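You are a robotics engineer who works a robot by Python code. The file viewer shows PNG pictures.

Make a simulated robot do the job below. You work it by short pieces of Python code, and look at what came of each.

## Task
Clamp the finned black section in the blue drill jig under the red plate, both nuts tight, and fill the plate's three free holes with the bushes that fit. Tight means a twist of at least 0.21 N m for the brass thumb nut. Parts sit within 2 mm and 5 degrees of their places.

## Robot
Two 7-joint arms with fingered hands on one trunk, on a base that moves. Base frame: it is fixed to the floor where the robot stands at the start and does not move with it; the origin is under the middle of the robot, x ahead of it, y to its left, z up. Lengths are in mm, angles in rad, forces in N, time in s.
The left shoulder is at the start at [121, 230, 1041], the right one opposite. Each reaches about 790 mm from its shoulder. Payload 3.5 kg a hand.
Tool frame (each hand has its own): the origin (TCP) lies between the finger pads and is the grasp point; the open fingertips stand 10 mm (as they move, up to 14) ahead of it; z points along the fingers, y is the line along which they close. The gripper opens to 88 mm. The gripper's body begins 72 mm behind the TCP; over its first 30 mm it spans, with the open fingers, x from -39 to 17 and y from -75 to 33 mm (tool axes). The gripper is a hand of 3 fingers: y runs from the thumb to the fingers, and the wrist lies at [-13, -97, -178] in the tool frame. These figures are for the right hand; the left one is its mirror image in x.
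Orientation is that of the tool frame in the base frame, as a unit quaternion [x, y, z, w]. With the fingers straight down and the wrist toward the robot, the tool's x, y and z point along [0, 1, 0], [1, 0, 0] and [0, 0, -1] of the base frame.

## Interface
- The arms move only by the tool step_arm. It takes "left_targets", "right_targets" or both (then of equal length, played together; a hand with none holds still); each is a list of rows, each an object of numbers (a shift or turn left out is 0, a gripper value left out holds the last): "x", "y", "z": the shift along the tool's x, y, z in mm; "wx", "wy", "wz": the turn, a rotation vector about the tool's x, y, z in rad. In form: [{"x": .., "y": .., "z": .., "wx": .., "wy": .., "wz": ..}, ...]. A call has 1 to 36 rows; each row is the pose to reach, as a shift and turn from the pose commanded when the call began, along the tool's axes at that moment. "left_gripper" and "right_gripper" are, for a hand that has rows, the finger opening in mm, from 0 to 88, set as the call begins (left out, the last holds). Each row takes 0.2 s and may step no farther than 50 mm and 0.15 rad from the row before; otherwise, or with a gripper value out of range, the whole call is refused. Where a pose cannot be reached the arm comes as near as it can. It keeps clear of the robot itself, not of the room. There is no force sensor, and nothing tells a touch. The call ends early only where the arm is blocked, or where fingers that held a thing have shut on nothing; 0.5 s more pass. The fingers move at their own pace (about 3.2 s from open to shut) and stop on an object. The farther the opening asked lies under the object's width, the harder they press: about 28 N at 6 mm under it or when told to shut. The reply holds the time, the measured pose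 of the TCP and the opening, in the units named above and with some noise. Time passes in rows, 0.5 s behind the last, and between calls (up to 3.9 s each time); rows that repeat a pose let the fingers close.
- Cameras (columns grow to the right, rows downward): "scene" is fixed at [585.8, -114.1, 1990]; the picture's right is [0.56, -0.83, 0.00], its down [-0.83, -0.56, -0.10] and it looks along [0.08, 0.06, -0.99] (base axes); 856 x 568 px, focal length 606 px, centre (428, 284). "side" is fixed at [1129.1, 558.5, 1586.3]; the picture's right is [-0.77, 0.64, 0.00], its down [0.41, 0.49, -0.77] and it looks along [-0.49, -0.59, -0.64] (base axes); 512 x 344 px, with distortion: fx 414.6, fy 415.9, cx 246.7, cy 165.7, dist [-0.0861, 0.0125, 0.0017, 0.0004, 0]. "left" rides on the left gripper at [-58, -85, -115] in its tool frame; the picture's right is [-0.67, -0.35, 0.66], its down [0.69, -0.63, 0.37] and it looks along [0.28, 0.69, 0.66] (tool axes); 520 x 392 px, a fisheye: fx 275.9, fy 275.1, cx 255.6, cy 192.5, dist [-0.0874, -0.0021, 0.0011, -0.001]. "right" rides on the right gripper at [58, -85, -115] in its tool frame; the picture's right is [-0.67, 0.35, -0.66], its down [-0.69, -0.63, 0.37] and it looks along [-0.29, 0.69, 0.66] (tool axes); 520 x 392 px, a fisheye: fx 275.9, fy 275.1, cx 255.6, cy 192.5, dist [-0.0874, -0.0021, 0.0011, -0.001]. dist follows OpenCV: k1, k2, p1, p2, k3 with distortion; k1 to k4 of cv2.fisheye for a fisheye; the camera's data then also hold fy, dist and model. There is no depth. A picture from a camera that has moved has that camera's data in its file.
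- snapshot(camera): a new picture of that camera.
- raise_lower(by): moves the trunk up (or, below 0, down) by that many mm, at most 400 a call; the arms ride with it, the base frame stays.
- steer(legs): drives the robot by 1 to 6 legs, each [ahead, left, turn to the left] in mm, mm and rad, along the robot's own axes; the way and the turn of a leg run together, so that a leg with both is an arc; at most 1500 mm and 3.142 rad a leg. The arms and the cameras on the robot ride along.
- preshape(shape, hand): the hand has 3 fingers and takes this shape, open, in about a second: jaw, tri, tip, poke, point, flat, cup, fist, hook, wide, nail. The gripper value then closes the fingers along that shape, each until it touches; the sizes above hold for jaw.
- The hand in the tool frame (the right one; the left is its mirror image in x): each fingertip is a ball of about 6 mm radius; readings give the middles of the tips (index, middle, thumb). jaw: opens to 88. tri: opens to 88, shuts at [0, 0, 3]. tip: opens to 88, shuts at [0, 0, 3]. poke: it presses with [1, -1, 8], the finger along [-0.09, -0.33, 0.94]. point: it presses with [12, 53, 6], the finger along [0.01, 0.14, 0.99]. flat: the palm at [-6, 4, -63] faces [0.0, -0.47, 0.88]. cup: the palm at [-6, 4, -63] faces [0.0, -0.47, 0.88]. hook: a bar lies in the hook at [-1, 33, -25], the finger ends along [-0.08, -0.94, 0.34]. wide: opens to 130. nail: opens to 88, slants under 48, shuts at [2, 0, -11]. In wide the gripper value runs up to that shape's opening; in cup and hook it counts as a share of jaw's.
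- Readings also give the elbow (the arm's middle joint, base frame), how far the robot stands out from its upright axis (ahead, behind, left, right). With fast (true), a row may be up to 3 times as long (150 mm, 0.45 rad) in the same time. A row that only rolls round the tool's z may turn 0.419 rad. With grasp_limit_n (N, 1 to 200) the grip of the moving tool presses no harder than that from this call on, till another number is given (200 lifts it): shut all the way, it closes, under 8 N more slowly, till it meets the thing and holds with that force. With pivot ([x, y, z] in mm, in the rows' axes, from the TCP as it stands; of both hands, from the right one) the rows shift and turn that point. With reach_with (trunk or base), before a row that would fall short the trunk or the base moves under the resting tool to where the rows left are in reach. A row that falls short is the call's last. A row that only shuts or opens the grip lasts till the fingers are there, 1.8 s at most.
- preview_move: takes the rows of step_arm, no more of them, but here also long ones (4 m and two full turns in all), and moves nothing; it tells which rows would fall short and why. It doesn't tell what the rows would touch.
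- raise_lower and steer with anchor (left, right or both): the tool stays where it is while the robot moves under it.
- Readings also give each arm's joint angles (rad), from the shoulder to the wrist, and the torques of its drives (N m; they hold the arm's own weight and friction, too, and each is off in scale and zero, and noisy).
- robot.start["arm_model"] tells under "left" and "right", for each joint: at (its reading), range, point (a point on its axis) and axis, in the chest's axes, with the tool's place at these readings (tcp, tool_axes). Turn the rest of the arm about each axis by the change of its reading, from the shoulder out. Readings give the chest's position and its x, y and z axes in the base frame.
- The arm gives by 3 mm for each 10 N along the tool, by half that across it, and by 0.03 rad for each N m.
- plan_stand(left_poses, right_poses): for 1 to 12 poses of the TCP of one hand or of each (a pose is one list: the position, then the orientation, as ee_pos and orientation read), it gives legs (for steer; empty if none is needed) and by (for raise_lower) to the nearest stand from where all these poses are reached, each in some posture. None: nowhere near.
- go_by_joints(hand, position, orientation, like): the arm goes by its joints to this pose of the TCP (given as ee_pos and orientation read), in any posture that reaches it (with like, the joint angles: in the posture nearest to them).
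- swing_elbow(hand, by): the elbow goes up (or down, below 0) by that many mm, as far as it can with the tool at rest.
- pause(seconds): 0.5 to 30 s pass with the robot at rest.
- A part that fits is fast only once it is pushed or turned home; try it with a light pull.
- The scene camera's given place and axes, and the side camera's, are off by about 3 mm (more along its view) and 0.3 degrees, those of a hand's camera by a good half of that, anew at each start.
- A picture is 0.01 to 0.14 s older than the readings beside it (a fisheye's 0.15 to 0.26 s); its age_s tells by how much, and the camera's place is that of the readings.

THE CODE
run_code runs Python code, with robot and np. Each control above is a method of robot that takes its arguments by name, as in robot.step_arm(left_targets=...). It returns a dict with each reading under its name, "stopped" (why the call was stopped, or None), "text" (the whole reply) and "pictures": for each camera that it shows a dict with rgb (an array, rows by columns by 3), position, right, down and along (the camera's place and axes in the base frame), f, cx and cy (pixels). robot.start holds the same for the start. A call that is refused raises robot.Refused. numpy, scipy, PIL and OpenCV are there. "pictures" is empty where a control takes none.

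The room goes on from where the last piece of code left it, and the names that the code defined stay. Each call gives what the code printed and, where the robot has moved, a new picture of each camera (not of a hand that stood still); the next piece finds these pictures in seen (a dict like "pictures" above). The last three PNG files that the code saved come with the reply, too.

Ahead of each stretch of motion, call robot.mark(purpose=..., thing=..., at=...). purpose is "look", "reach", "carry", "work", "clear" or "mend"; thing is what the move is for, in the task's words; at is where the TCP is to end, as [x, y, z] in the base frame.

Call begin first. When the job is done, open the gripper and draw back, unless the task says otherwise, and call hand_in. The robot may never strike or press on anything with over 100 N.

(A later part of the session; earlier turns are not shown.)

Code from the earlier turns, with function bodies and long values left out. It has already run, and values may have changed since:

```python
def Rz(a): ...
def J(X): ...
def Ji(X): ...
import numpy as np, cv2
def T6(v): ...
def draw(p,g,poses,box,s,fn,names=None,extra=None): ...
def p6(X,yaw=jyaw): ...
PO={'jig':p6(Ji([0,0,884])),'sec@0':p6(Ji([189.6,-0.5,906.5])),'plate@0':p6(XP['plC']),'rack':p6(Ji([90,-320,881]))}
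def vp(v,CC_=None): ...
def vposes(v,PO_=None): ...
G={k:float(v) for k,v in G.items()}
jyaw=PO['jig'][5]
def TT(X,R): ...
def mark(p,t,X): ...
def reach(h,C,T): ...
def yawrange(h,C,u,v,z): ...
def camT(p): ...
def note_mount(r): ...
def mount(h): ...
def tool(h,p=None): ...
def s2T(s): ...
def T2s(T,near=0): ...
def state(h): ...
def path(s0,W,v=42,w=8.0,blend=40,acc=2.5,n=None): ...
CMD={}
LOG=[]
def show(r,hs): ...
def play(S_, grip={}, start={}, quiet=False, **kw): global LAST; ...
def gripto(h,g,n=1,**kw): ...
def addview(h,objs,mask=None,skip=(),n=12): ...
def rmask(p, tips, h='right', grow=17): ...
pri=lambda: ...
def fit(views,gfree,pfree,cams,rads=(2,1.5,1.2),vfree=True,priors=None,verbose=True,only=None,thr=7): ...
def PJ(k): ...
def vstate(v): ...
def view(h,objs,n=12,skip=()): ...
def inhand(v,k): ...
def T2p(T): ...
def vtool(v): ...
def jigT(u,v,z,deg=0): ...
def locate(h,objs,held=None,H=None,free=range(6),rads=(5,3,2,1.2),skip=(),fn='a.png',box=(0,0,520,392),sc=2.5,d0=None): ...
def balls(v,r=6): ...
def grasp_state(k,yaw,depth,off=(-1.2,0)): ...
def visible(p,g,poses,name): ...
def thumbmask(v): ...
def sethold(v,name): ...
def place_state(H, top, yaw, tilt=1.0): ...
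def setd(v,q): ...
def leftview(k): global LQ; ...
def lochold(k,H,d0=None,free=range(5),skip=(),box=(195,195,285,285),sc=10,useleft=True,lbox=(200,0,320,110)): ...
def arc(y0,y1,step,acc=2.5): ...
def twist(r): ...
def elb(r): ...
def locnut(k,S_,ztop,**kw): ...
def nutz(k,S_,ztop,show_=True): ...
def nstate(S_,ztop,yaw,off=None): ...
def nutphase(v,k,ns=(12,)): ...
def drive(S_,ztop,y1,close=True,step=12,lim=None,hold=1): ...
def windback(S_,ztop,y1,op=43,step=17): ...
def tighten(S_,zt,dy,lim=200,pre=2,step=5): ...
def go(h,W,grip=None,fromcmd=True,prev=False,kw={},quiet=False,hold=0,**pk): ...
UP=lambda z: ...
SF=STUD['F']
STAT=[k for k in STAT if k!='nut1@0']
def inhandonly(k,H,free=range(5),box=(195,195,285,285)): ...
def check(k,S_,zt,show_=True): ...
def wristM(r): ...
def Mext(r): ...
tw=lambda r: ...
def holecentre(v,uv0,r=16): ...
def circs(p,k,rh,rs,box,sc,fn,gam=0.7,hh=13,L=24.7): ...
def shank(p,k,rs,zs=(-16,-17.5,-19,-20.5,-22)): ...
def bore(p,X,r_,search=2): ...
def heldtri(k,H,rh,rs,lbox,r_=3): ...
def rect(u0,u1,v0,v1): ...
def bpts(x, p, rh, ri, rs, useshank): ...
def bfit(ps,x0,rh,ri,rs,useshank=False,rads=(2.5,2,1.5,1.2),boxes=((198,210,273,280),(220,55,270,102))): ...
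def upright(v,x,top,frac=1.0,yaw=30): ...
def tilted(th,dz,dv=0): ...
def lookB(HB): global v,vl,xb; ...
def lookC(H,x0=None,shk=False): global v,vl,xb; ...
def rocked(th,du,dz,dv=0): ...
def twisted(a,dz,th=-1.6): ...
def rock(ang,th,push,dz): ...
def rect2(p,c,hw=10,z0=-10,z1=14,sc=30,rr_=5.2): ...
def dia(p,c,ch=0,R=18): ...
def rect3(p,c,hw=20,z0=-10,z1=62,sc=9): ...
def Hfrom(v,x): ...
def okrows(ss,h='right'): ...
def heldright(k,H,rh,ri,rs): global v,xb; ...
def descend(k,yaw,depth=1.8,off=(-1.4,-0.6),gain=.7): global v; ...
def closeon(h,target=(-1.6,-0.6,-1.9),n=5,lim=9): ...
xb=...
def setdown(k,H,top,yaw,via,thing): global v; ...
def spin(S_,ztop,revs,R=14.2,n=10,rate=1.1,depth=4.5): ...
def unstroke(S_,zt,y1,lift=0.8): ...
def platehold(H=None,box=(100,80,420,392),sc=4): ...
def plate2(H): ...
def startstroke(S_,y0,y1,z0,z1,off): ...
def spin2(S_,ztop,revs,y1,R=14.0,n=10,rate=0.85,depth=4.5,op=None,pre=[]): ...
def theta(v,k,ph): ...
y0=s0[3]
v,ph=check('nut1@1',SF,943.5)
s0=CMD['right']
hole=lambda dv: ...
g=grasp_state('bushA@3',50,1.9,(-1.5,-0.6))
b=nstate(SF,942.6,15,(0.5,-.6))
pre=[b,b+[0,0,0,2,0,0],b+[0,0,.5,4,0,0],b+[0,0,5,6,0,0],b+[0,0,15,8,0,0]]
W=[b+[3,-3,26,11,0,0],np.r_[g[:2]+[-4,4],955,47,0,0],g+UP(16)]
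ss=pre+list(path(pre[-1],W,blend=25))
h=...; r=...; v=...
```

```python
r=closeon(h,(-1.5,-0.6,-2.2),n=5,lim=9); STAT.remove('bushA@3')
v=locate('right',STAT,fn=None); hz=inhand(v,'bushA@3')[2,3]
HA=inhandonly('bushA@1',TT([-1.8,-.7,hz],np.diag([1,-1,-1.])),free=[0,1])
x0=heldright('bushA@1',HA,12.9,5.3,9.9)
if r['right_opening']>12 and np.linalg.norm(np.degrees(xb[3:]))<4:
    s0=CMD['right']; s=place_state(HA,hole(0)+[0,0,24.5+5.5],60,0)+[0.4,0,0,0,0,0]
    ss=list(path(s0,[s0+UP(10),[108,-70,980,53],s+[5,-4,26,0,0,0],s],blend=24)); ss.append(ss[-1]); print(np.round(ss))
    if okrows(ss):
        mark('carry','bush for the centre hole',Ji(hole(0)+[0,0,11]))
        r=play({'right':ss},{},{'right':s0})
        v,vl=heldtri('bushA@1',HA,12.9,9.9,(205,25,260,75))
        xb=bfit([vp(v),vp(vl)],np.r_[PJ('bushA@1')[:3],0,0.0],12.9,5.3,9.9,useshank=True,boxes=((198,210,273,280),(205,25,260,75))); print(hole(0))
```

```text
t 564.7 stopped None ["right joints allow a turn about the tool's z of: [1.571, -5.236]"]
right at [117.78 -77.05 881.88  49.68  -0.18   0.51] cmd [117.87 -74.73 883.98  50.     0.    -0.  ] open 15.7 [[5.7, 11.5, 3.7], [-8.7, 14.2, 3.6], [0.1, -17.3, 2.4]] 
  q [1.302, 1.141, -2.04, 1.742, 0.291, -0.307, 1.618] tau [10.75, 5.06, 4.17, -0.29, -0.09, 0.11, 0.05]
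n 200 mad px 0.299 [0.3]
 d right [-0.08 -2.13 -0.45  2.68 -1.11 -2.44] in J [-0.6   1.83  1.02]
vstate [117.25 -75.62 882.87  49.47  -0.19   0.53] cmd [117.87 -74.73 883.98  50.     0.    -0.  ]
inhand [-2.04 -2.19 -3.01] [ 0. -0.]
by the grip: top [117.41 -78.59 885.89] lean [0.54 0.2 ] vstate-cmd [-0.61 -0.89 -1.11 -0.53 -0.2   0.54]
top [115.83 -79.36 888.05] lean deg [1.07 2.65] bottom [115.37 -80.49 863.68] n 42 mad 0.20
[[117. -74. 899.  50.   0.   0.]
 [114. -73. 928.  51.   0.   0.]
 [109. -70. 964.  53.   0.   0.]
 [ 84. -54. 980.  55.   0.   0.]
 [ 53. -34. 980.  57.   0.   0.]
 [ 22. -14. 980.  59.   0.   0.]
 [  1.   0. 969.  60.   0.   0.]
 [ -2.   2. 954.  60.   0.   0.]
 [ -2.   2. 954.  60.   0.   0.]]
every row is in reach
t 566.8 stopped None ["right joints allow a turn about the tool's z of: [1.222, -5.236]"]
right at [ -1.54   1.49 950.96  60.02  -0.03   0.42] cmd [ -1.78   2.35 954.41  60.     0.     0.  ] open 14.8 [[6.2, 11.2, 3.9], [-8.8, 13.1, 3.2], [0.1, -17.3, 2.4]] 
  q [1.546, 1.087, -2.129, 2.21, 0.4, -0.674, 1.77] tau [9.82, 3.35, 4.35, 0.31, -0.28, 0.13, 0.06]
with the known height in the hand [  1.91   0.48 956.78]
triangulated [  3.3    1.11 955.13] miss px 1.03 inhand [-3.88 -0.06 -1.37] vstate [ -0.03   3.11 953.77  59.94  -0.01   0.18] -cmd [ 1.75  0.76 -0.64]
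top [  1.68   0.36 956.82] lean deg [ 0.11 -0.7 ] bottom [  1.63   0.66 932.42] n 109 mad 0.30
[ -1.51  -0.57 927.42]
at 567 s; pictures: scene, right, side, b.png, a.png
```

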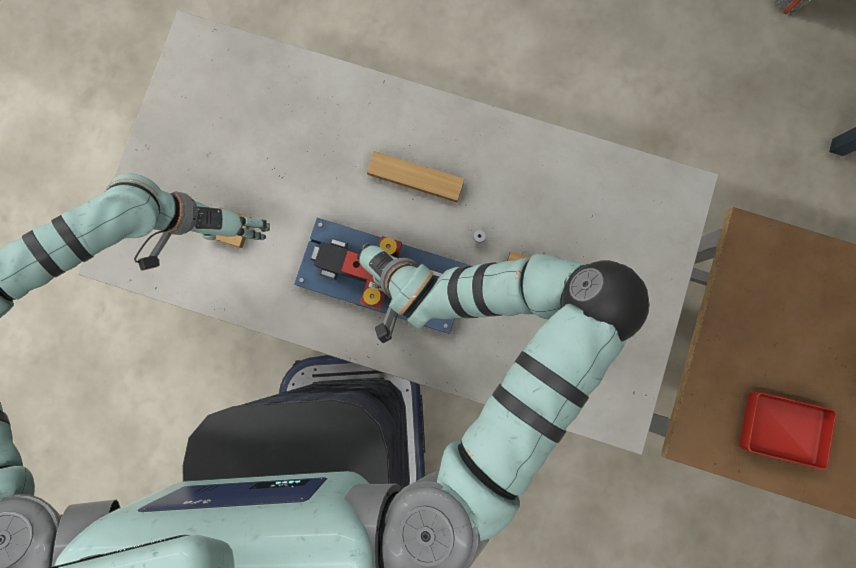

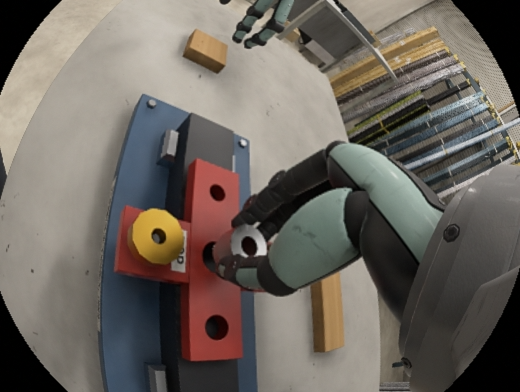

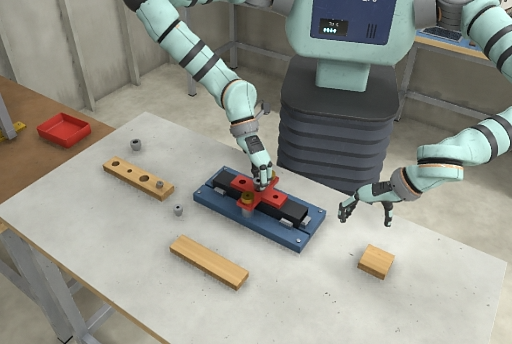

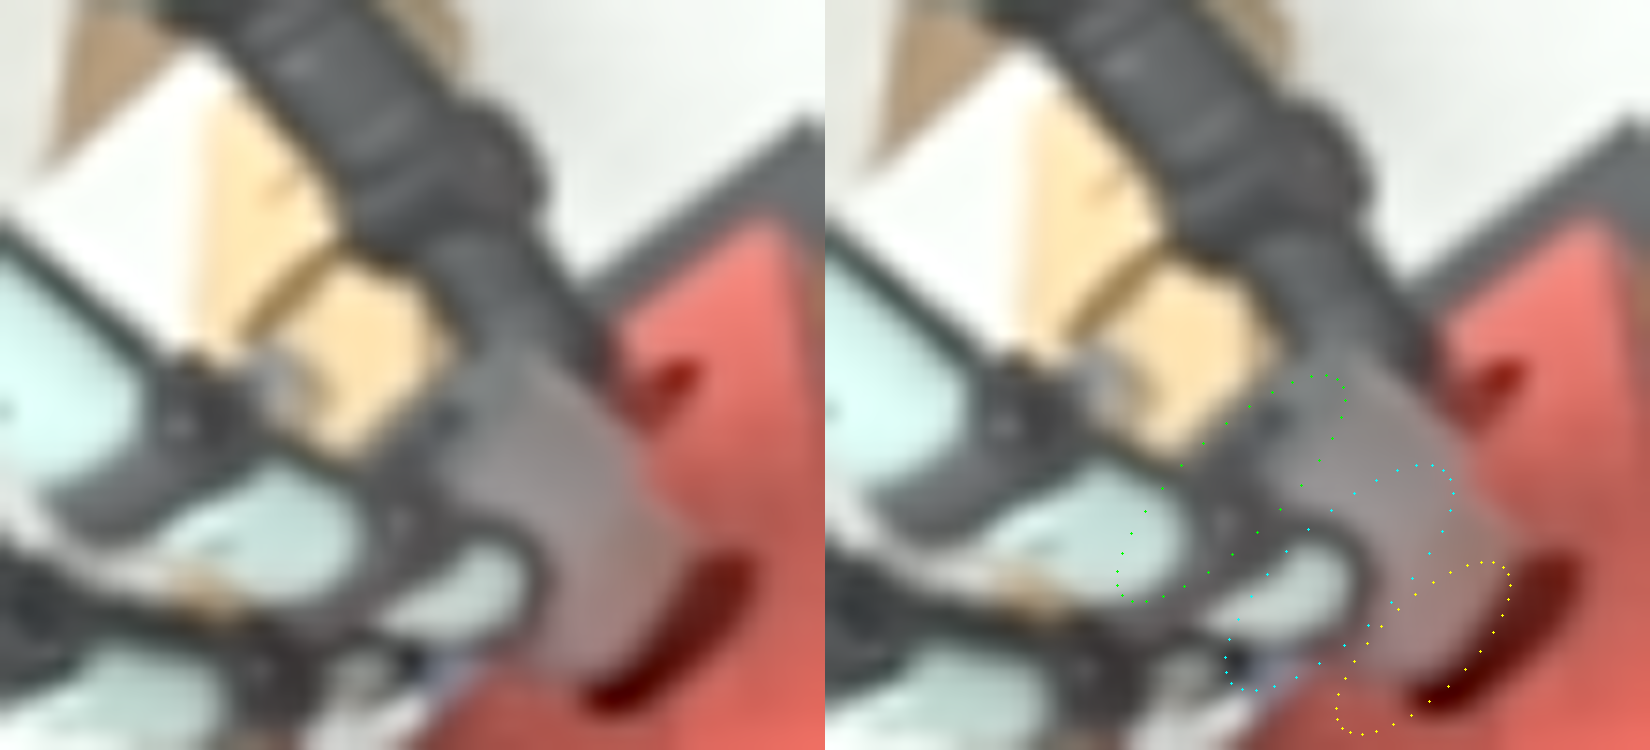

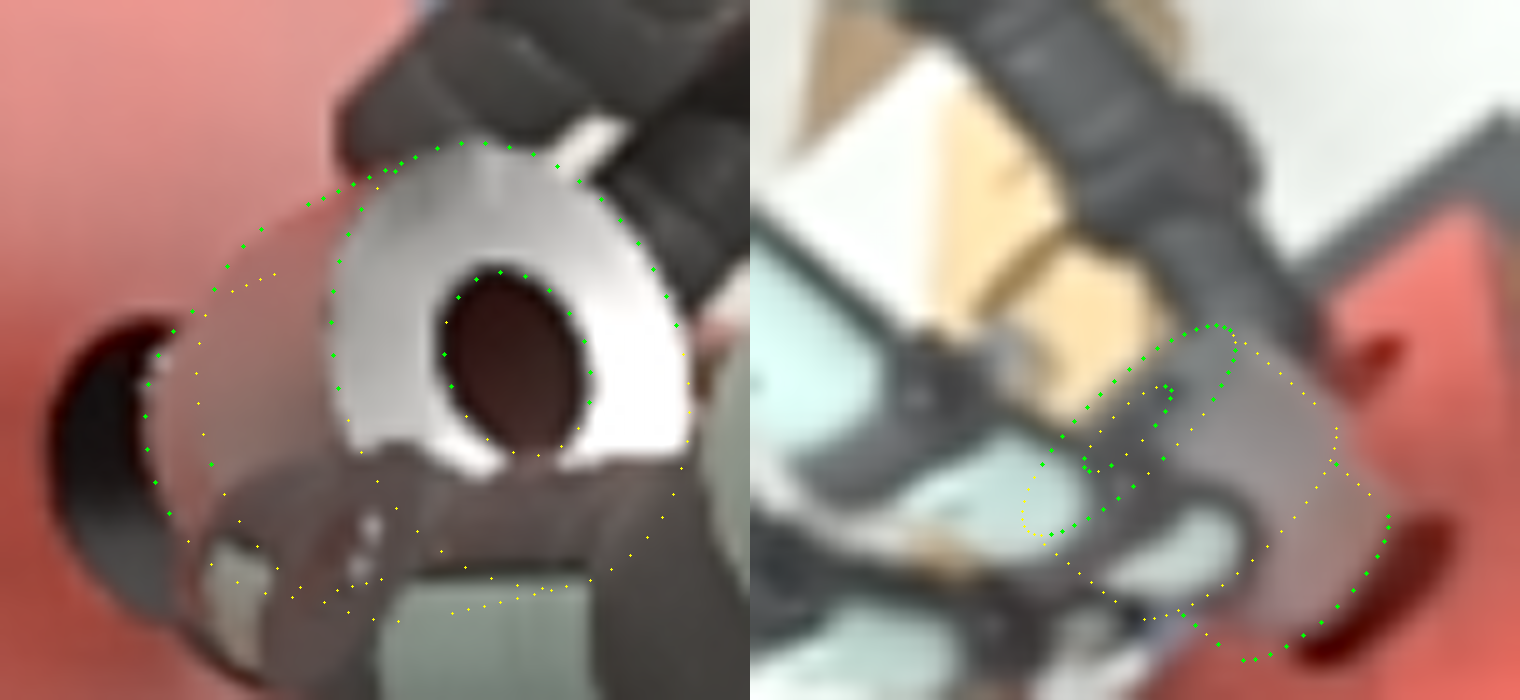

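```python
HA=TT([-2.9,-1.5,-3.05],np.diag([1,-1,-1.]))
def lookB(k,H,rh,ri,rs,lbox,dv):
    global v,vl,xb
    v=view('right',STAT+[k]); sethold(v,k.split('@')[0]); PO[k]=T2p(vtool(v)@H)
    fit([v],[],{},[],rads=(5,3,2,1.5,1.2),only=STAT,verbose=False)
    T=vtool(v)@H; PO[k]=T2p(T); fit([v],[],{k:[0,1]},[],rads=(3,2,1.5,1.2),vfree=False,only=[k],thr=4,verbose=False)
    ax=T[:3,2]@Rz(jyaw); x0=np.r_[PJ(k)[:3],ax[:2]/ax[2]]; vl=leftview(k)
    print('by the grip: top',x0[:3],'vstate-cmd',(vstate(v)-CMD['right']))
    xb=bfit([vp(v),vp(vl)],x0,rh,ri,rs,useshank=True,boxes=((198,210,273,280),lbox))
    bot=xb[:3]-24.4*np.r_[xb[3:],1]/np.linalg.norm(np.r_[xb[3:],1]); print('bottom - hole',bot-hole(dv),'in hand',Hfrom(v,xb)[:3,3]); return bot-hole(dv)
s0=CMD['right']; s=s0+[-2.2,-0.7,-1.0,0,0,0]
r=play({'right':[s0+(s-s0)*.7,s,s]},{},{'right':s0}); print(Mext(r))
e=lookB('bushA@1',HA,12.9,5.3,9.9,(205,25,260,75),0)
```

```text
t 567.4 stopped None ["right joints allow a turn about the tool's z of: [1.222, -5.236]"]
right at [ -3.14   0.76 953.35  59.93  -0.02   0.49] cmd [ -3.98   1.65 953.41  60.     0.     0.  ] open 14.8 [[6.2, 11.2, 3.9], [-8.8, 13.1, 3.2], [0.1, -17.3, 2.4]] 
  q [1.546, 1.093, -2.128, 2.217, 0.398, -0.677, 1.772] tau [10.31, 3.77, 4.13, 0.67, -0.2, 0.06, 0.04]
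[ 0.01  0.03 -0.04]
by the grip: top [  0.23  -0.28 955.05] vstate-cmd [ 2.27  0.68 -1.39 -0.06  0.15  0.32]
top [ -0.5   -0.81 955.66] lean deg [ 0.15 -1.36] bottom [ -0.56  -0.23 931.26] n 106 mad 0.21
bottom - hole [0.95 0.33 3.85] in hand [-2.61 -2.11 -3.66]
at 567 s; pictures: scene, side, a.png
```

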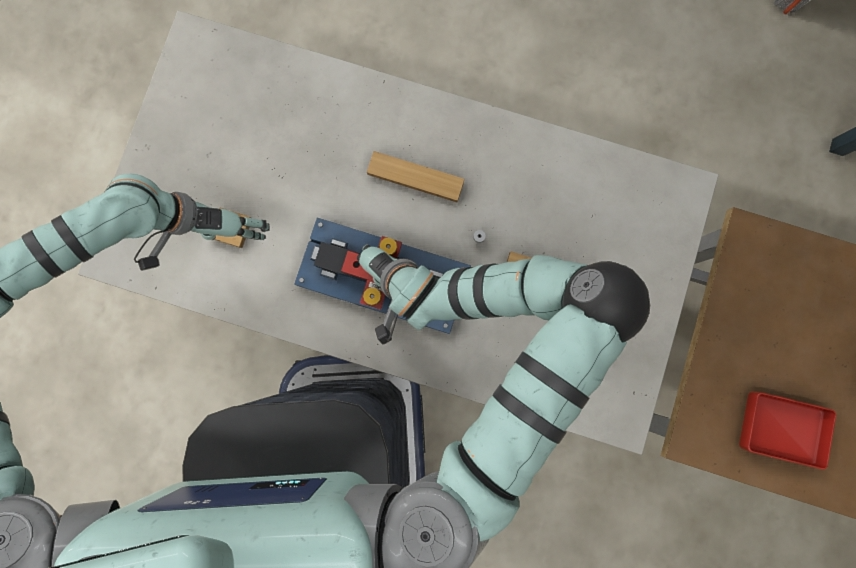

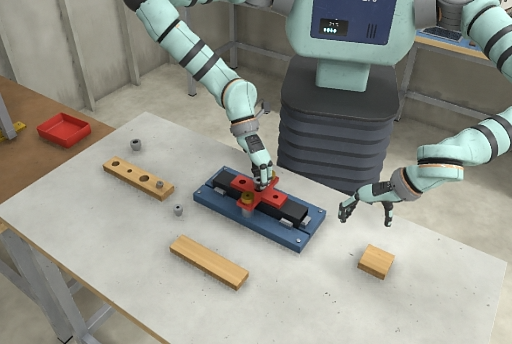

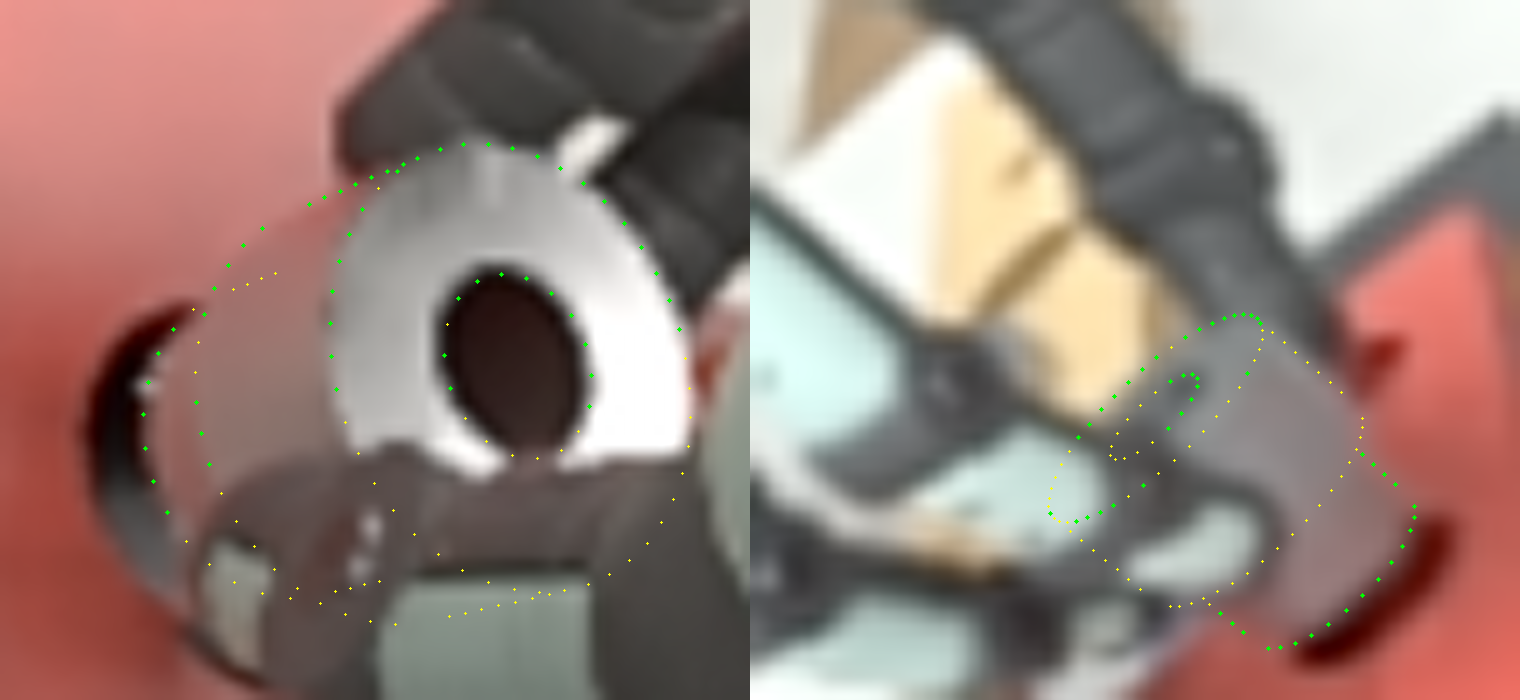

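```python
s0=CMD['right']; s=s0+[-0.9,-0.25,0,0,0,0]
r=play({'right':[s+UP(z) for z in (-1,-2.8,-4.6,-6.6,-8.2,-8.5)]},{},{'right':s0}); print(Mext(r))
HA=TT([-2.75,-1.8,-3.35],np.diag([1,-1,-1.]))
e=lookB('bushA@1',HA,12.9,5.3,9.9,(210,30,265,80),0)
```

```text
t 568.9 stopped None ["right joints allow a turn about the tool's z of: [1.222, -5.236]"]
right at [ -4.83   0.77 945.43  59.94   0.03   0.27] cmd [ -4.88   1.4  944.91  60.     0.     0.  ] open 14.9 [[6.1, 12.4, 4.3], [-8.8, 13.1, 3.2], [0.3, -16.3, 3.1]] 
  q [1.513, 1.084, -2.115, 2.208, 0.379, -0.689, 1.778] tau [8.91, 2.87, 3.46, 1.42, -0.06, 0.17, 0.09]
[ 0.19  0.11 -0.04]
by the grip: top [ -2.6   -0.21 948.15] vstate-cmd [ 1.09  0.63 -0.09 -0.03  0.07  0.29]
top [ -2.88  -0.77 948.81] lean deg [-2.64  1.6 ] bottom [ -1.75  -1.45 924.44] n 99 mad 0.30
bottom - hole [-0.25 -0.88 -2.97] in hand [-2.18 -1.97 -4.  ]
at 569 s; pictures: scene, right, side, a.png
```

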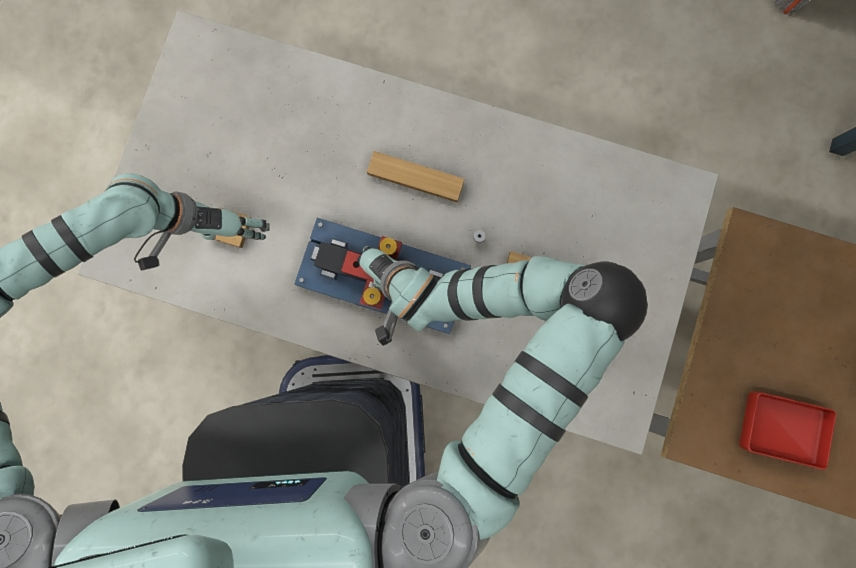

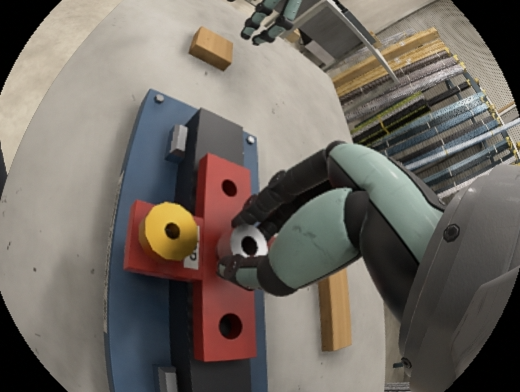

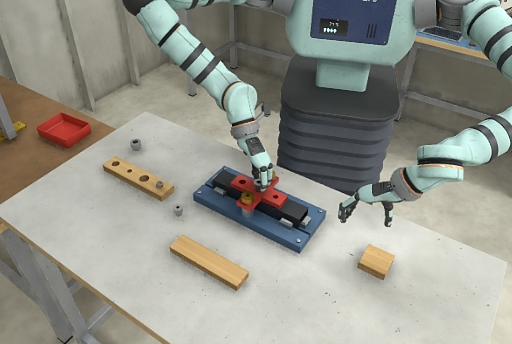

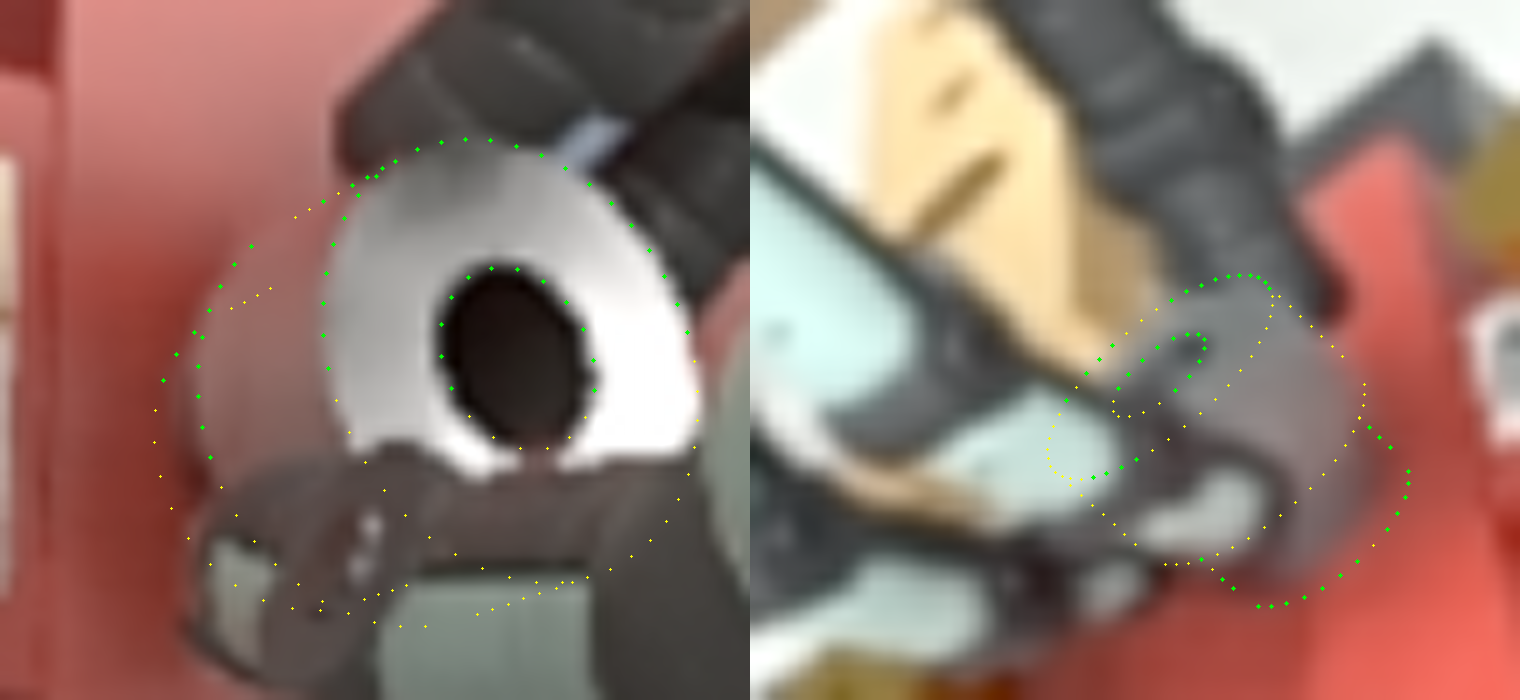

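```python
s0=CMD['right']; s=s0+[0.8,0,0,0,0,0]
r=play({'right':[s+UP(z) for z in (-1.5,-4.5,-7.3,-9.2,-9.6)]},{},{'right':s0}); print(Mext(r))
x0=heldright('bushA@1',HA,12.9,5.3,9.9)
def seated(k,dv,show=None):
    v=view('right',STAT+[k]); sethold(v,k.split('@')[0]); PO[k]=p6(Ji([*hole(dv)[:2],940.6]))
    fit([v],[],{},[],rads=(5,3,2,1.5,1.2),only=STAT,verbose=False)
    fit([v],[],{k:[2]},[],rads=(3,2,1.5,1.2),vfree=False,only=[k],thr=4,verbose=False); print(k,'top on the hole axis',PJ(k)[:3])
    draw(vp(v),G,vposes(v),show or (185,195,285,290),9,'b.png'); return PJ(k)[2]
z=seated('bushA@2',0)
```

```text
t 570.0 stopped None ["right joints allow a turn about the tool's z of: [1.222, -5.236]"]
right at [ -4.76   1.48 937.43  60.06   0.14   0.39] cmd [ -4.08   1.4  935.31  60.     0.     0.  ] open 15.1 [[6.1, 12.4, 4.3], [-8.8, 13.1, 3.2], [0.4, -16.6, 2.2]] 
  q [1.482, 1.077, -2.103, 2.189, 0.356, -0.686, 1.778] tau [6.83, 3.16, 1.26, 1.45, 0.31, 0.38, 0.01]
[ 0.98  0.17 -0.18]
by the grip: top [ -1.74  -0.54 940.38] lean [ 0.31 -0.18] vstate-cmd [ 0.53  0.72  1.74 -0.02  0.18  0.31]
top [ -3.24  -1.43 941.96] lean deg [-0.86 -0.56] bottom [ -2.88  -1.19 917.57] n 50 mad 0.20
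bushA@2 top on the hole axis [ -1.51  -0.57 940.29]
at 570 s; pictures: scene, right, side, a.png, b.png
```

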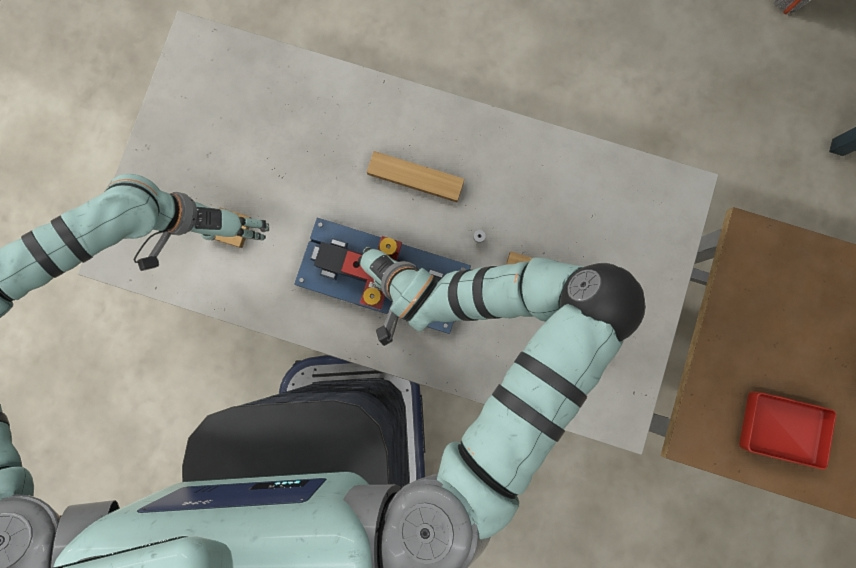

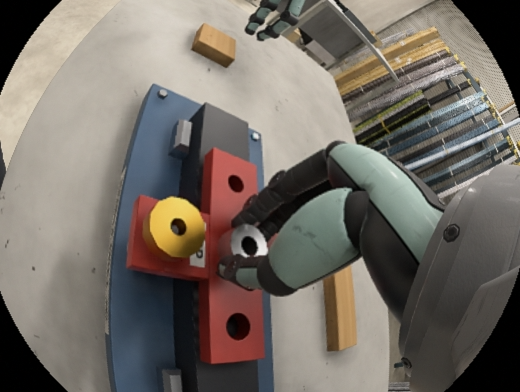

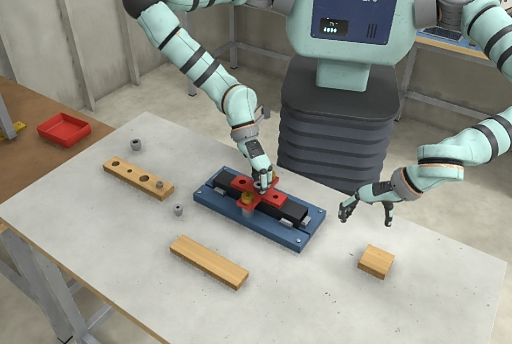

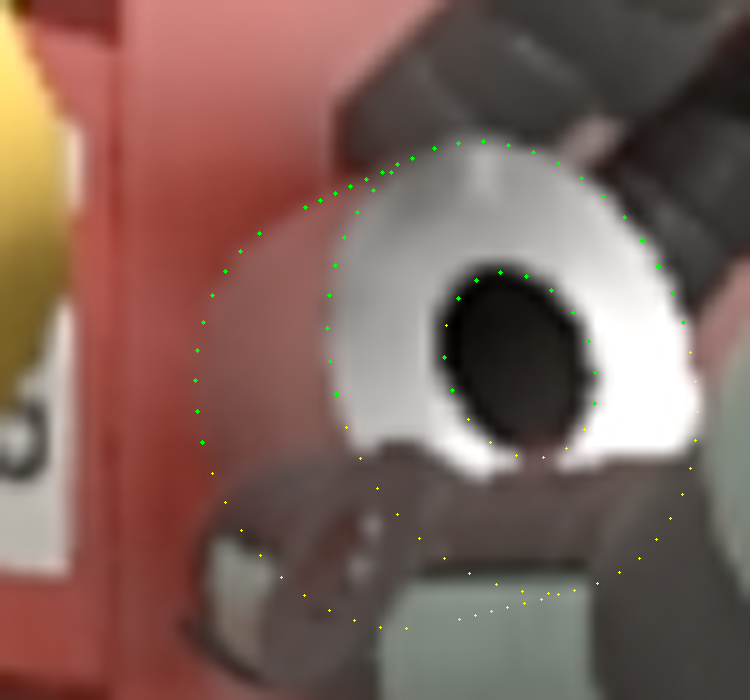

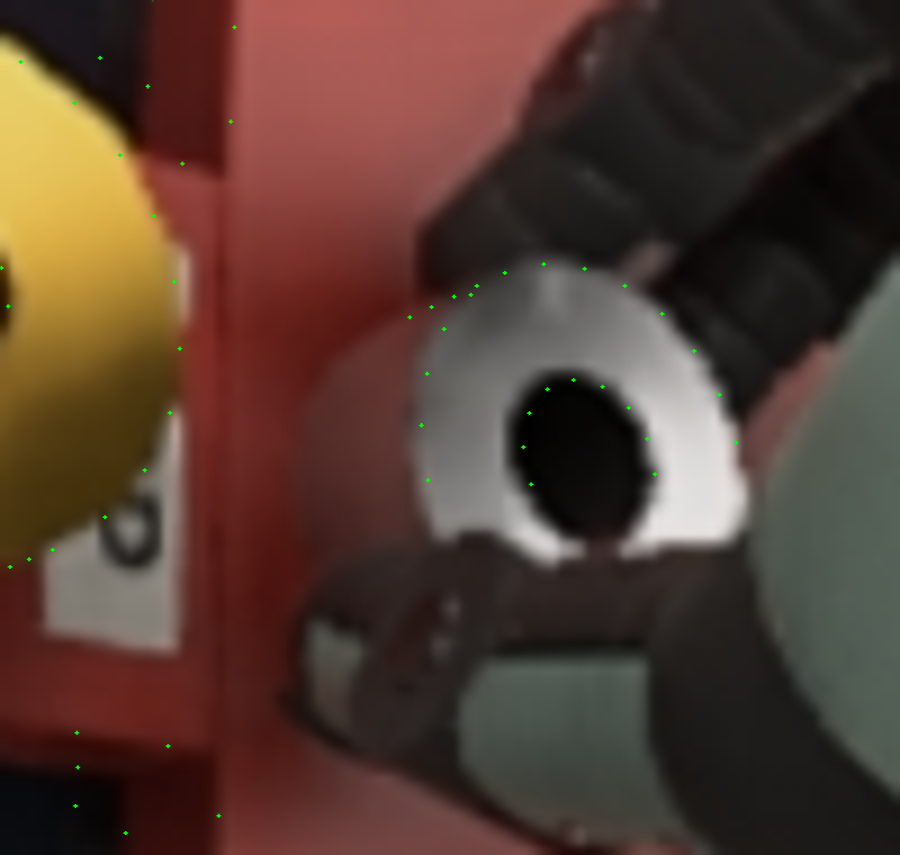

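```python
s0=CMD['right']; PO['bushA@2']=p6(Ji([*hole(0)[:2],940.5])); PO['bushB@3']=p6(Ji([121.6,-148.9,885.9]))
g=grasp_state('bushB@3',36,1.9,(-1.5,-0.6)); b=s0+UP(1.6)
pre=[s0+UP(.8),b,b+UP(.5),b+UP(5),b+UP(16)]
W=[b+[4,-5,32,-2,0,0],np.r_[g[:2]+[-10,12],955,38,0,0],g+UP(17)]
ss=pre+list(path(pre[-1],W,blend=25)); ss.append(ss[-1]); print(np.round(ss)[4:])
if okrows(ss):
    mark('reach','bush for the right hole',Ji(g[:3]))
    r=play({'right':ss},{'right':36},{'right':s0}); STAT.append('bushA@2')
    v=locate('right',STAT,fn=None); fit([v],[],{'bushB@3':[0,1]},[],rads=(3,2,1.5,1.2),thr=4); print(inhand(v,'bushB@3')[:3,3])
    h=descend('bushB@3',36,1.9,(-1.5,-0.6),gain=.6); draw(vp(v),G,vposes(v),(100,130,330,350),5,'a.png',extra=balls(v))
```

```text
[[  -4.    1.  953.   60.    0.    0.]
 [   1.   -5.  965.   58.    0.    0.]
 [  20.  -27.  966.   54.    0.    0.]
 [  43.  -55.  963.   50.    0.    0.]
 [  67.  -83.  960.   46.    0.    0.]
 [  91. -112.  958.   42.    0.    0.]
 [ 112. -136.  943.   38.    0.    0.]
 [ 119. -144.  915.   37.    0.    0.]
 [ 121. -147.  901.   36.    0.    0.]
 [ 121. -147.  901.   36.    0.    0.]]
every row is in reach
t 574.8 stopped None ["right joints allow a turn about the tool's z of: [1.396, -5.236]"]
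right at [ 120.3  -148.91  901.     36.06   -0.21    0.19] cmd [ 121.2  -147.33  901.     36.      0.      0.  ] open 34.2 [[5.0, 24.3, 4.6], [-10.3, 23.6, 3.9], [0.1, -24.9, 2.5]] 
  q [1.299, 1.335, -2.065, 1.857, 0.25, -0.41, 1.808] tau [9.44, 4.79, 3.74, -0.08, -0.07, -0.01, 0.01]
n 151 mad px 0.194 [0.19]
 d right [ 0.27  0.07  0.04  2.61  0.45 -1.46] in J [ 0.2  -0.14  0.13]
vstate [ 120.33 -149.39  900.97   35.92   -0.25    0.28] cmd [ 121.2  -147.33  901.     36.      0.      0.  ]
n 163 mad px 0.199 [0.2]
bushB@3 [ 121.29 -148.51  885.9    -0.02    0.      0.  ] sd [0.15 0.11]
 d right [ 0.37  0.07  0.24  2.14  1.9  -1.58] in J [ 0.41 -0.15  0.06]
[ 0.06  1.26 14.87]
t 575.8 stopped None ["right joints allow a turn about the tool's z of: [1.396, -5.236]"]
right at [ 121.69 -148.28  884.81   36.09   -0.17    0.24] cmd [ 121.5  -145.95  883.76   36.      0.      0.  ] open 34.2 [[5.0, 24.3, 4.6], [-10.3, 23.6, 3.9], [0.1, -24.9, 2.5]] 
  q [1.232, 1.304, -2.019, 1.815, 0.211, -0.41, 1.826] tau [8.83, 5.35, 4.15, -0.43, -0.17, -0.01, 0.07]
n 104 mad px 0.134 [0.13]
 d right [ 0.51 -0.82 -1.2   1.9   0.25 -2.43] in J [-0.43  0.38  1.43]
vstate [ 121.12 -148.13  886.12   35.93   -0.14    0.31] cmd [ 121.5  -145.95  883.76   36.      0.      0.  ]
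in hand [-0.41 -0.08  0.22]
at 576 s; pictures: scene, right, side, a.png
```

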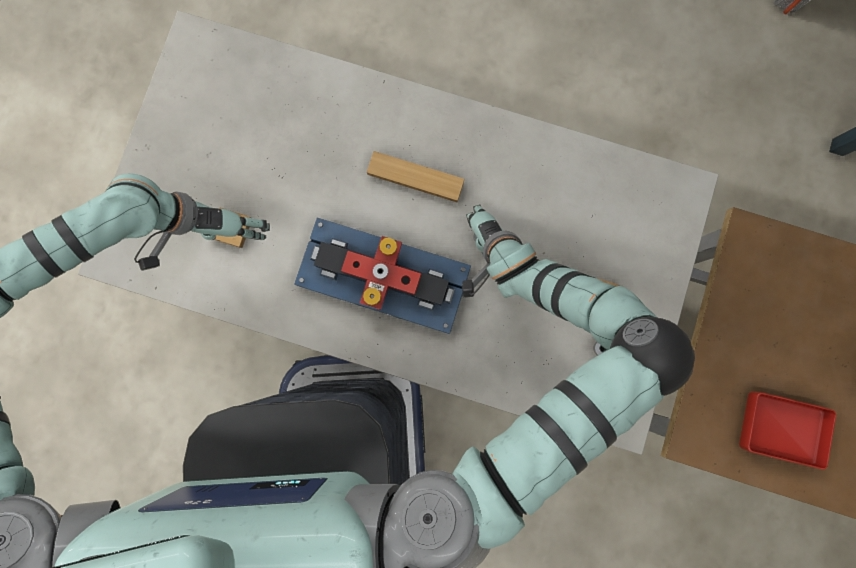

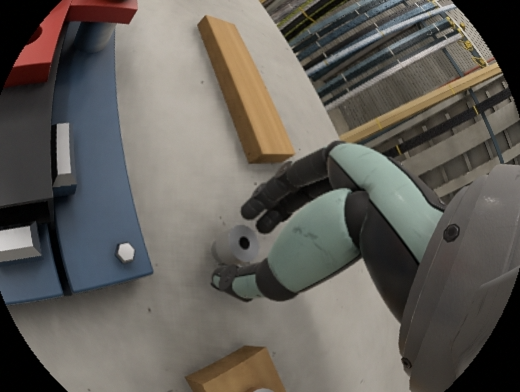

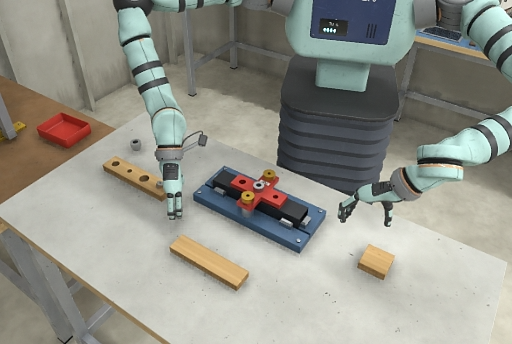

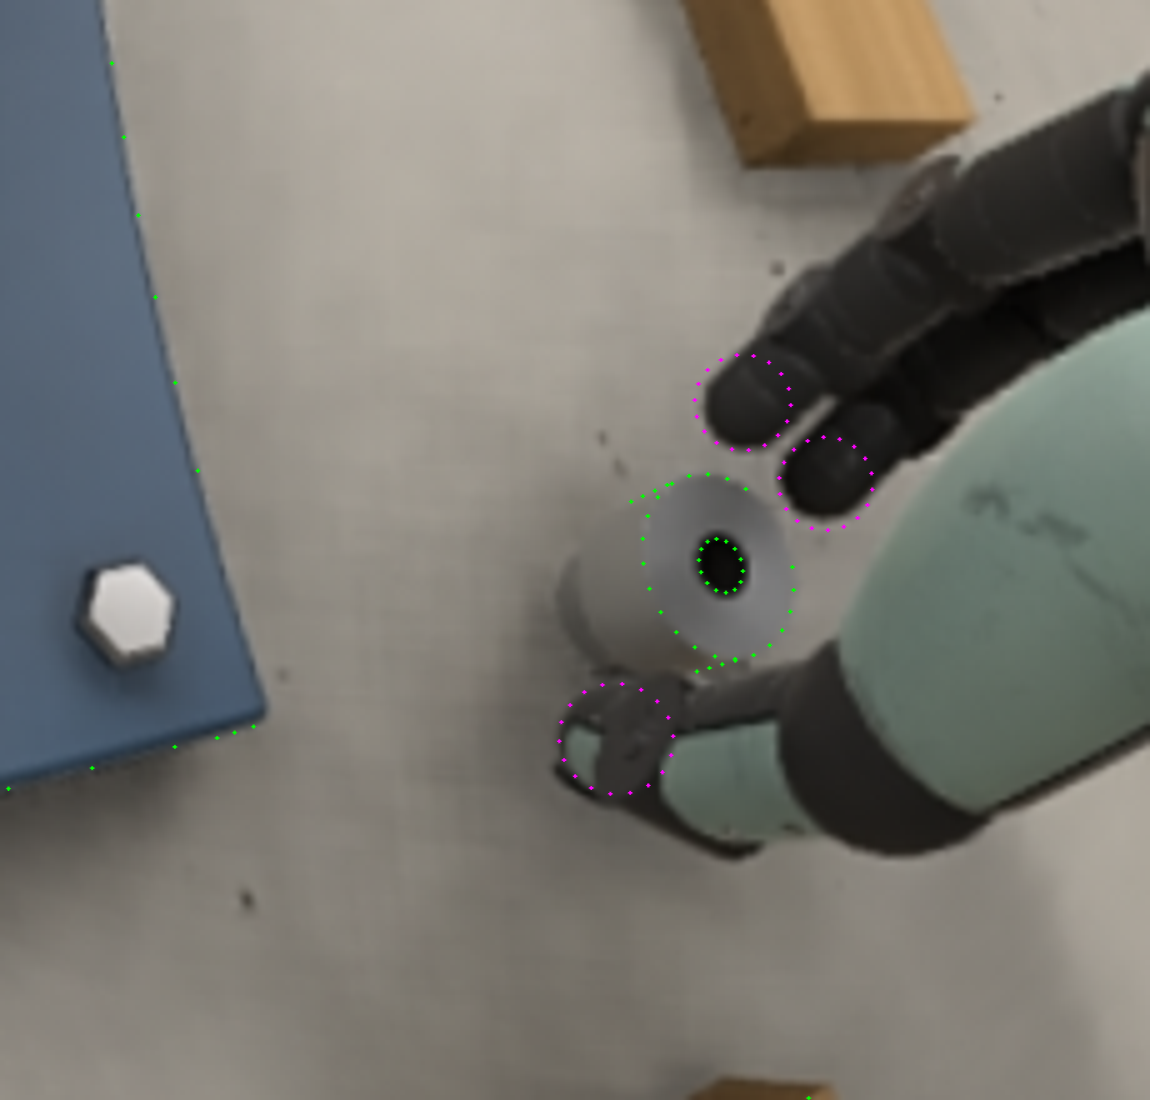

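```python
r=closeon([h[0],h[1],-0.9],(-1.5,-0.7,-2.2),n=5,lim=9); STAT.remove('bushB@3')
v=locate('right',STAT,fn=None); hz=inhand(v,'bushB@3')[2,3]
HB=inhandonly('bushB@1',TT([-1.8,-.7,hz],np.diag([1,-1,-1.])),free=[0,1])
x0=heldright('bushB@1',HB,10.95,3.4,7.9)
if r['right_opening']>9 and np.linalg.norm(np.degrees(xb[3:]))<4:
    s0=CMD['right']; s=place_state(HB,hole(-46)+[0,0,24.5+6],28,0)+[-0.6,0,0,0,0,0]
    ss=list(path(s0,[s0+UP(10),[108,-138,968,34],s+[8,-8,20,0,0,0],s],blend=24)); ss.append(ss[-1]); print(np.round(ss))
    if okrows(ss):
        mark('carry','bush for the right hole',Ji(hole(-46)+[0,0,11]))
        r=play({'right':ss},{},{'right':s0})
        e=lookB('bushB@1',HB,10.95,3.4,7.9,(215,15,270,65),-46)
```

```text
t 577.2 stopped None ["right joints allow a turn about the tool's z of: [1.396, -5.236]"]
right at [ 121.19 -146.06  883.15   36.09   -0.12    0.28] cmd [ 121.28 -144.91  882.85   36.      0.     -0.  ] open 13.0 [[4.2, 12.5, 3.2], [-10.1, 13.1, 3.5], [0.3, -14.0, 2.0]] 
  q [1.227, 1.299, -2.016, 1.813, 0.213, -0.415, 1.829] tau [9.11, 5.42, 4.17, -0.34, -0.15, 0.03, 0.04]
n 80 mad px 0.103 [0.1]
 d right [-0.48 -0.37 -0.39  2.14 -0.56 -2.06] in J [-0.57  0.44  0.08]
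vstate [ 120.57 -145.93  883.17   35.92   -0.12    0.31] cmd [ 121.28 -144.91  882.85   36.      0.     -0.  ]
inhand [-2.7  -0.3  -2.73] [ 0. -0.]
by the grip: top [ 121.93 -148.29  885.89] lean [0.32 0.12] vstate-cmd [-0.7  -1.02  0.31 -0.07 -0.12  0.32]
top [ 123.53 -148.37  884.04] lean deg [-0.16 -1.34] bottom [ 123.6  -147.8   859.64] n 45 mad 0.15
[[ 120. -144.  897.   36.    0.    0.]
 [ 115. -142.  926.   35.    0.    0.]
 [ 106. -136.  961.   34.    0.    0.]
 [  79. -114.  970.   32.    0.    0.]
 [  51.  -91.  972.   31.    0.    0.]
 [  23.  -67.  974.   29.    0.    0.]
 [   2.  -49.  968.   28.    0.    0.]
 [  -3.  -44.  955.   28.    0.    0.]
 [  -3.  -44.  955.   28.    0.    0.]]
every row is in reach
t 580.0 stopped None ["right joints allow a turn about the tool's z of: [0.698, -5.585]"]
right at [ -3.26 -45.41 956.55  27.7   -0.17   0.3 ] cmd [ -3.14 -44.05 955.19  28.     0.     0.  ] open 10.4 [[3.8, 10.3, 3.7], [-10.1, 11.7, 4.5], [0.7, -13.7, 3.1]] 
  q [1.442, 1.145, -2.058, 2.37, 0.613, -1.257, 2.307] tau [9.53, 4.1, 3.82, 1.34, -0.26, -0.18, 0.07]
by the grip: top [ -1.72 -48.1  958.96] vstate-cmd [ 0.07 -0.83  1.04 -0.3  -0.2   0.36]
top [ -2.14 -48.37 959.78] lean deg [ 2.78 -1.35] bottom [ -3.33 -47.8  935.42] n 110 mad 0.28
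bottom - hole [-1.78 -1.23  8.  ] in hand [-3.52 -0.82 -3.55]
at 580 s; pictures: scene, right, side, a.png
```

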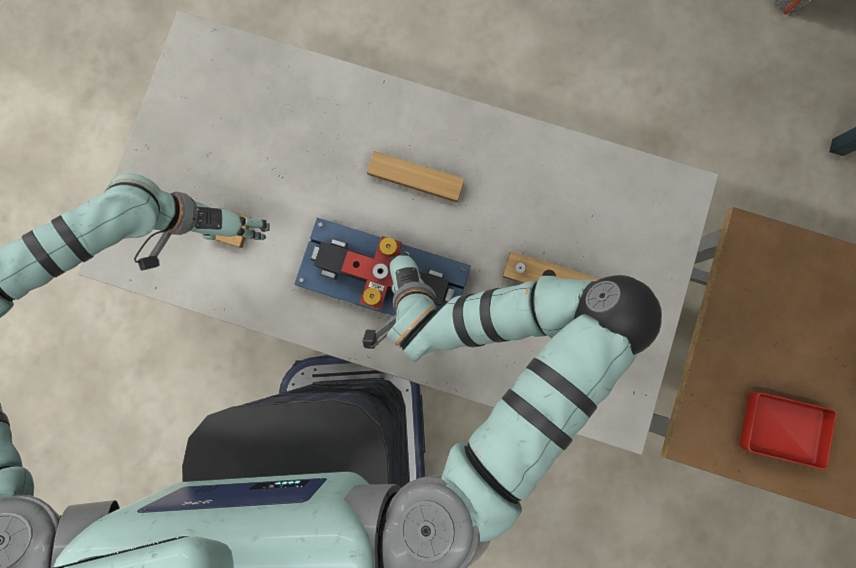

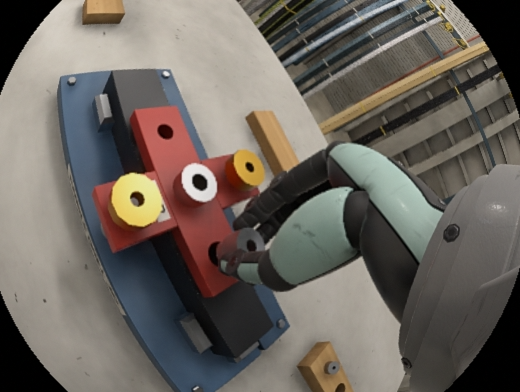

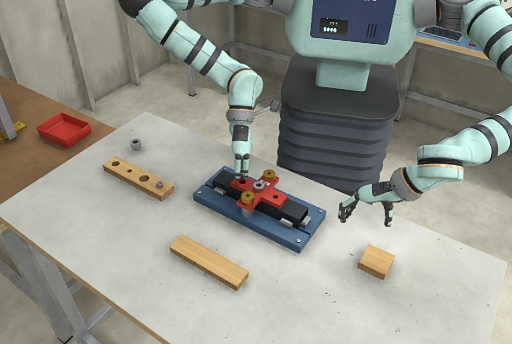

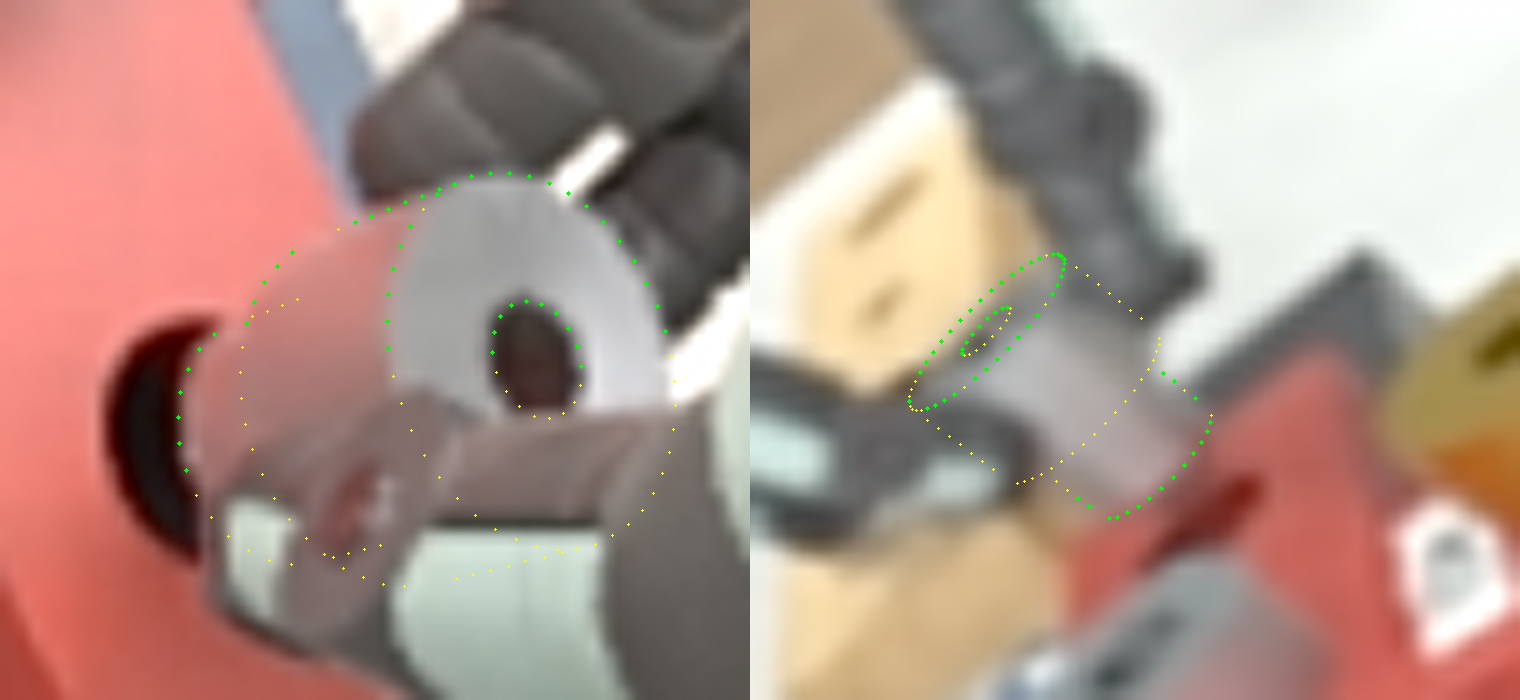

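```python
HB=Hfrom(v,xb); s0=CMD['right']; err=vstate(v)-s0
s=place_state(HB,hole(-46)+[0,0,24.4+2.8],28,0.85)-err*[.6,.6,.5,0,1,1]; print(s)
r=play({'right':[s0+(s-s0)*.5,s0+(s-s0)*.9,s,s]},{},{'right':s0}); print(Mext(r))
e=lookB('bushB@1',HB,10.95,3.4,7.9,(215,15,270,65),-46)
```

```text
[ -2.38 -42.65 950.44  28.    -1.1   -2.42]
t 580.8 stopped None ["right joints allow a turn about the tool's z of: [0.698, -5.585]"]
right at [ -0.1  -44.18 952.48  27.75  -1.31  -2.27] cmd [ -2.38 -42.65 950.44  28.    -1.1   -2.42] open 10.4 [[3.8, 10.3, 3.7], [-10.1, 11.7, 4.5], [0.7, -13.7, 3.1]] 
  q [1.417, 1.114, -2.054, 2.365, 0.604, -1.337, 2.34] tau [8.95, 3.29, 3.76, 1.42, -0.29, -0.19, 0.06]
[-0.03 -0.07  0.06]
by the grip: top [ -0.45 -47.39 955.81] vstate-cmd [ 1.2  -1.45  1.74 -0.35  0.18  0.63]
top [ -0.5  -47.55 955.84] lean deg [ 0.46 -0.67] bottom [ -0.7  -47.27 931.44] n 117 mad 0.33
bottom - hole [ 0.84 -0.7   4.03] in hand [-3.47 -0.93 -3.58]
at 581 s; pictures: scene, right, side, a.png
```

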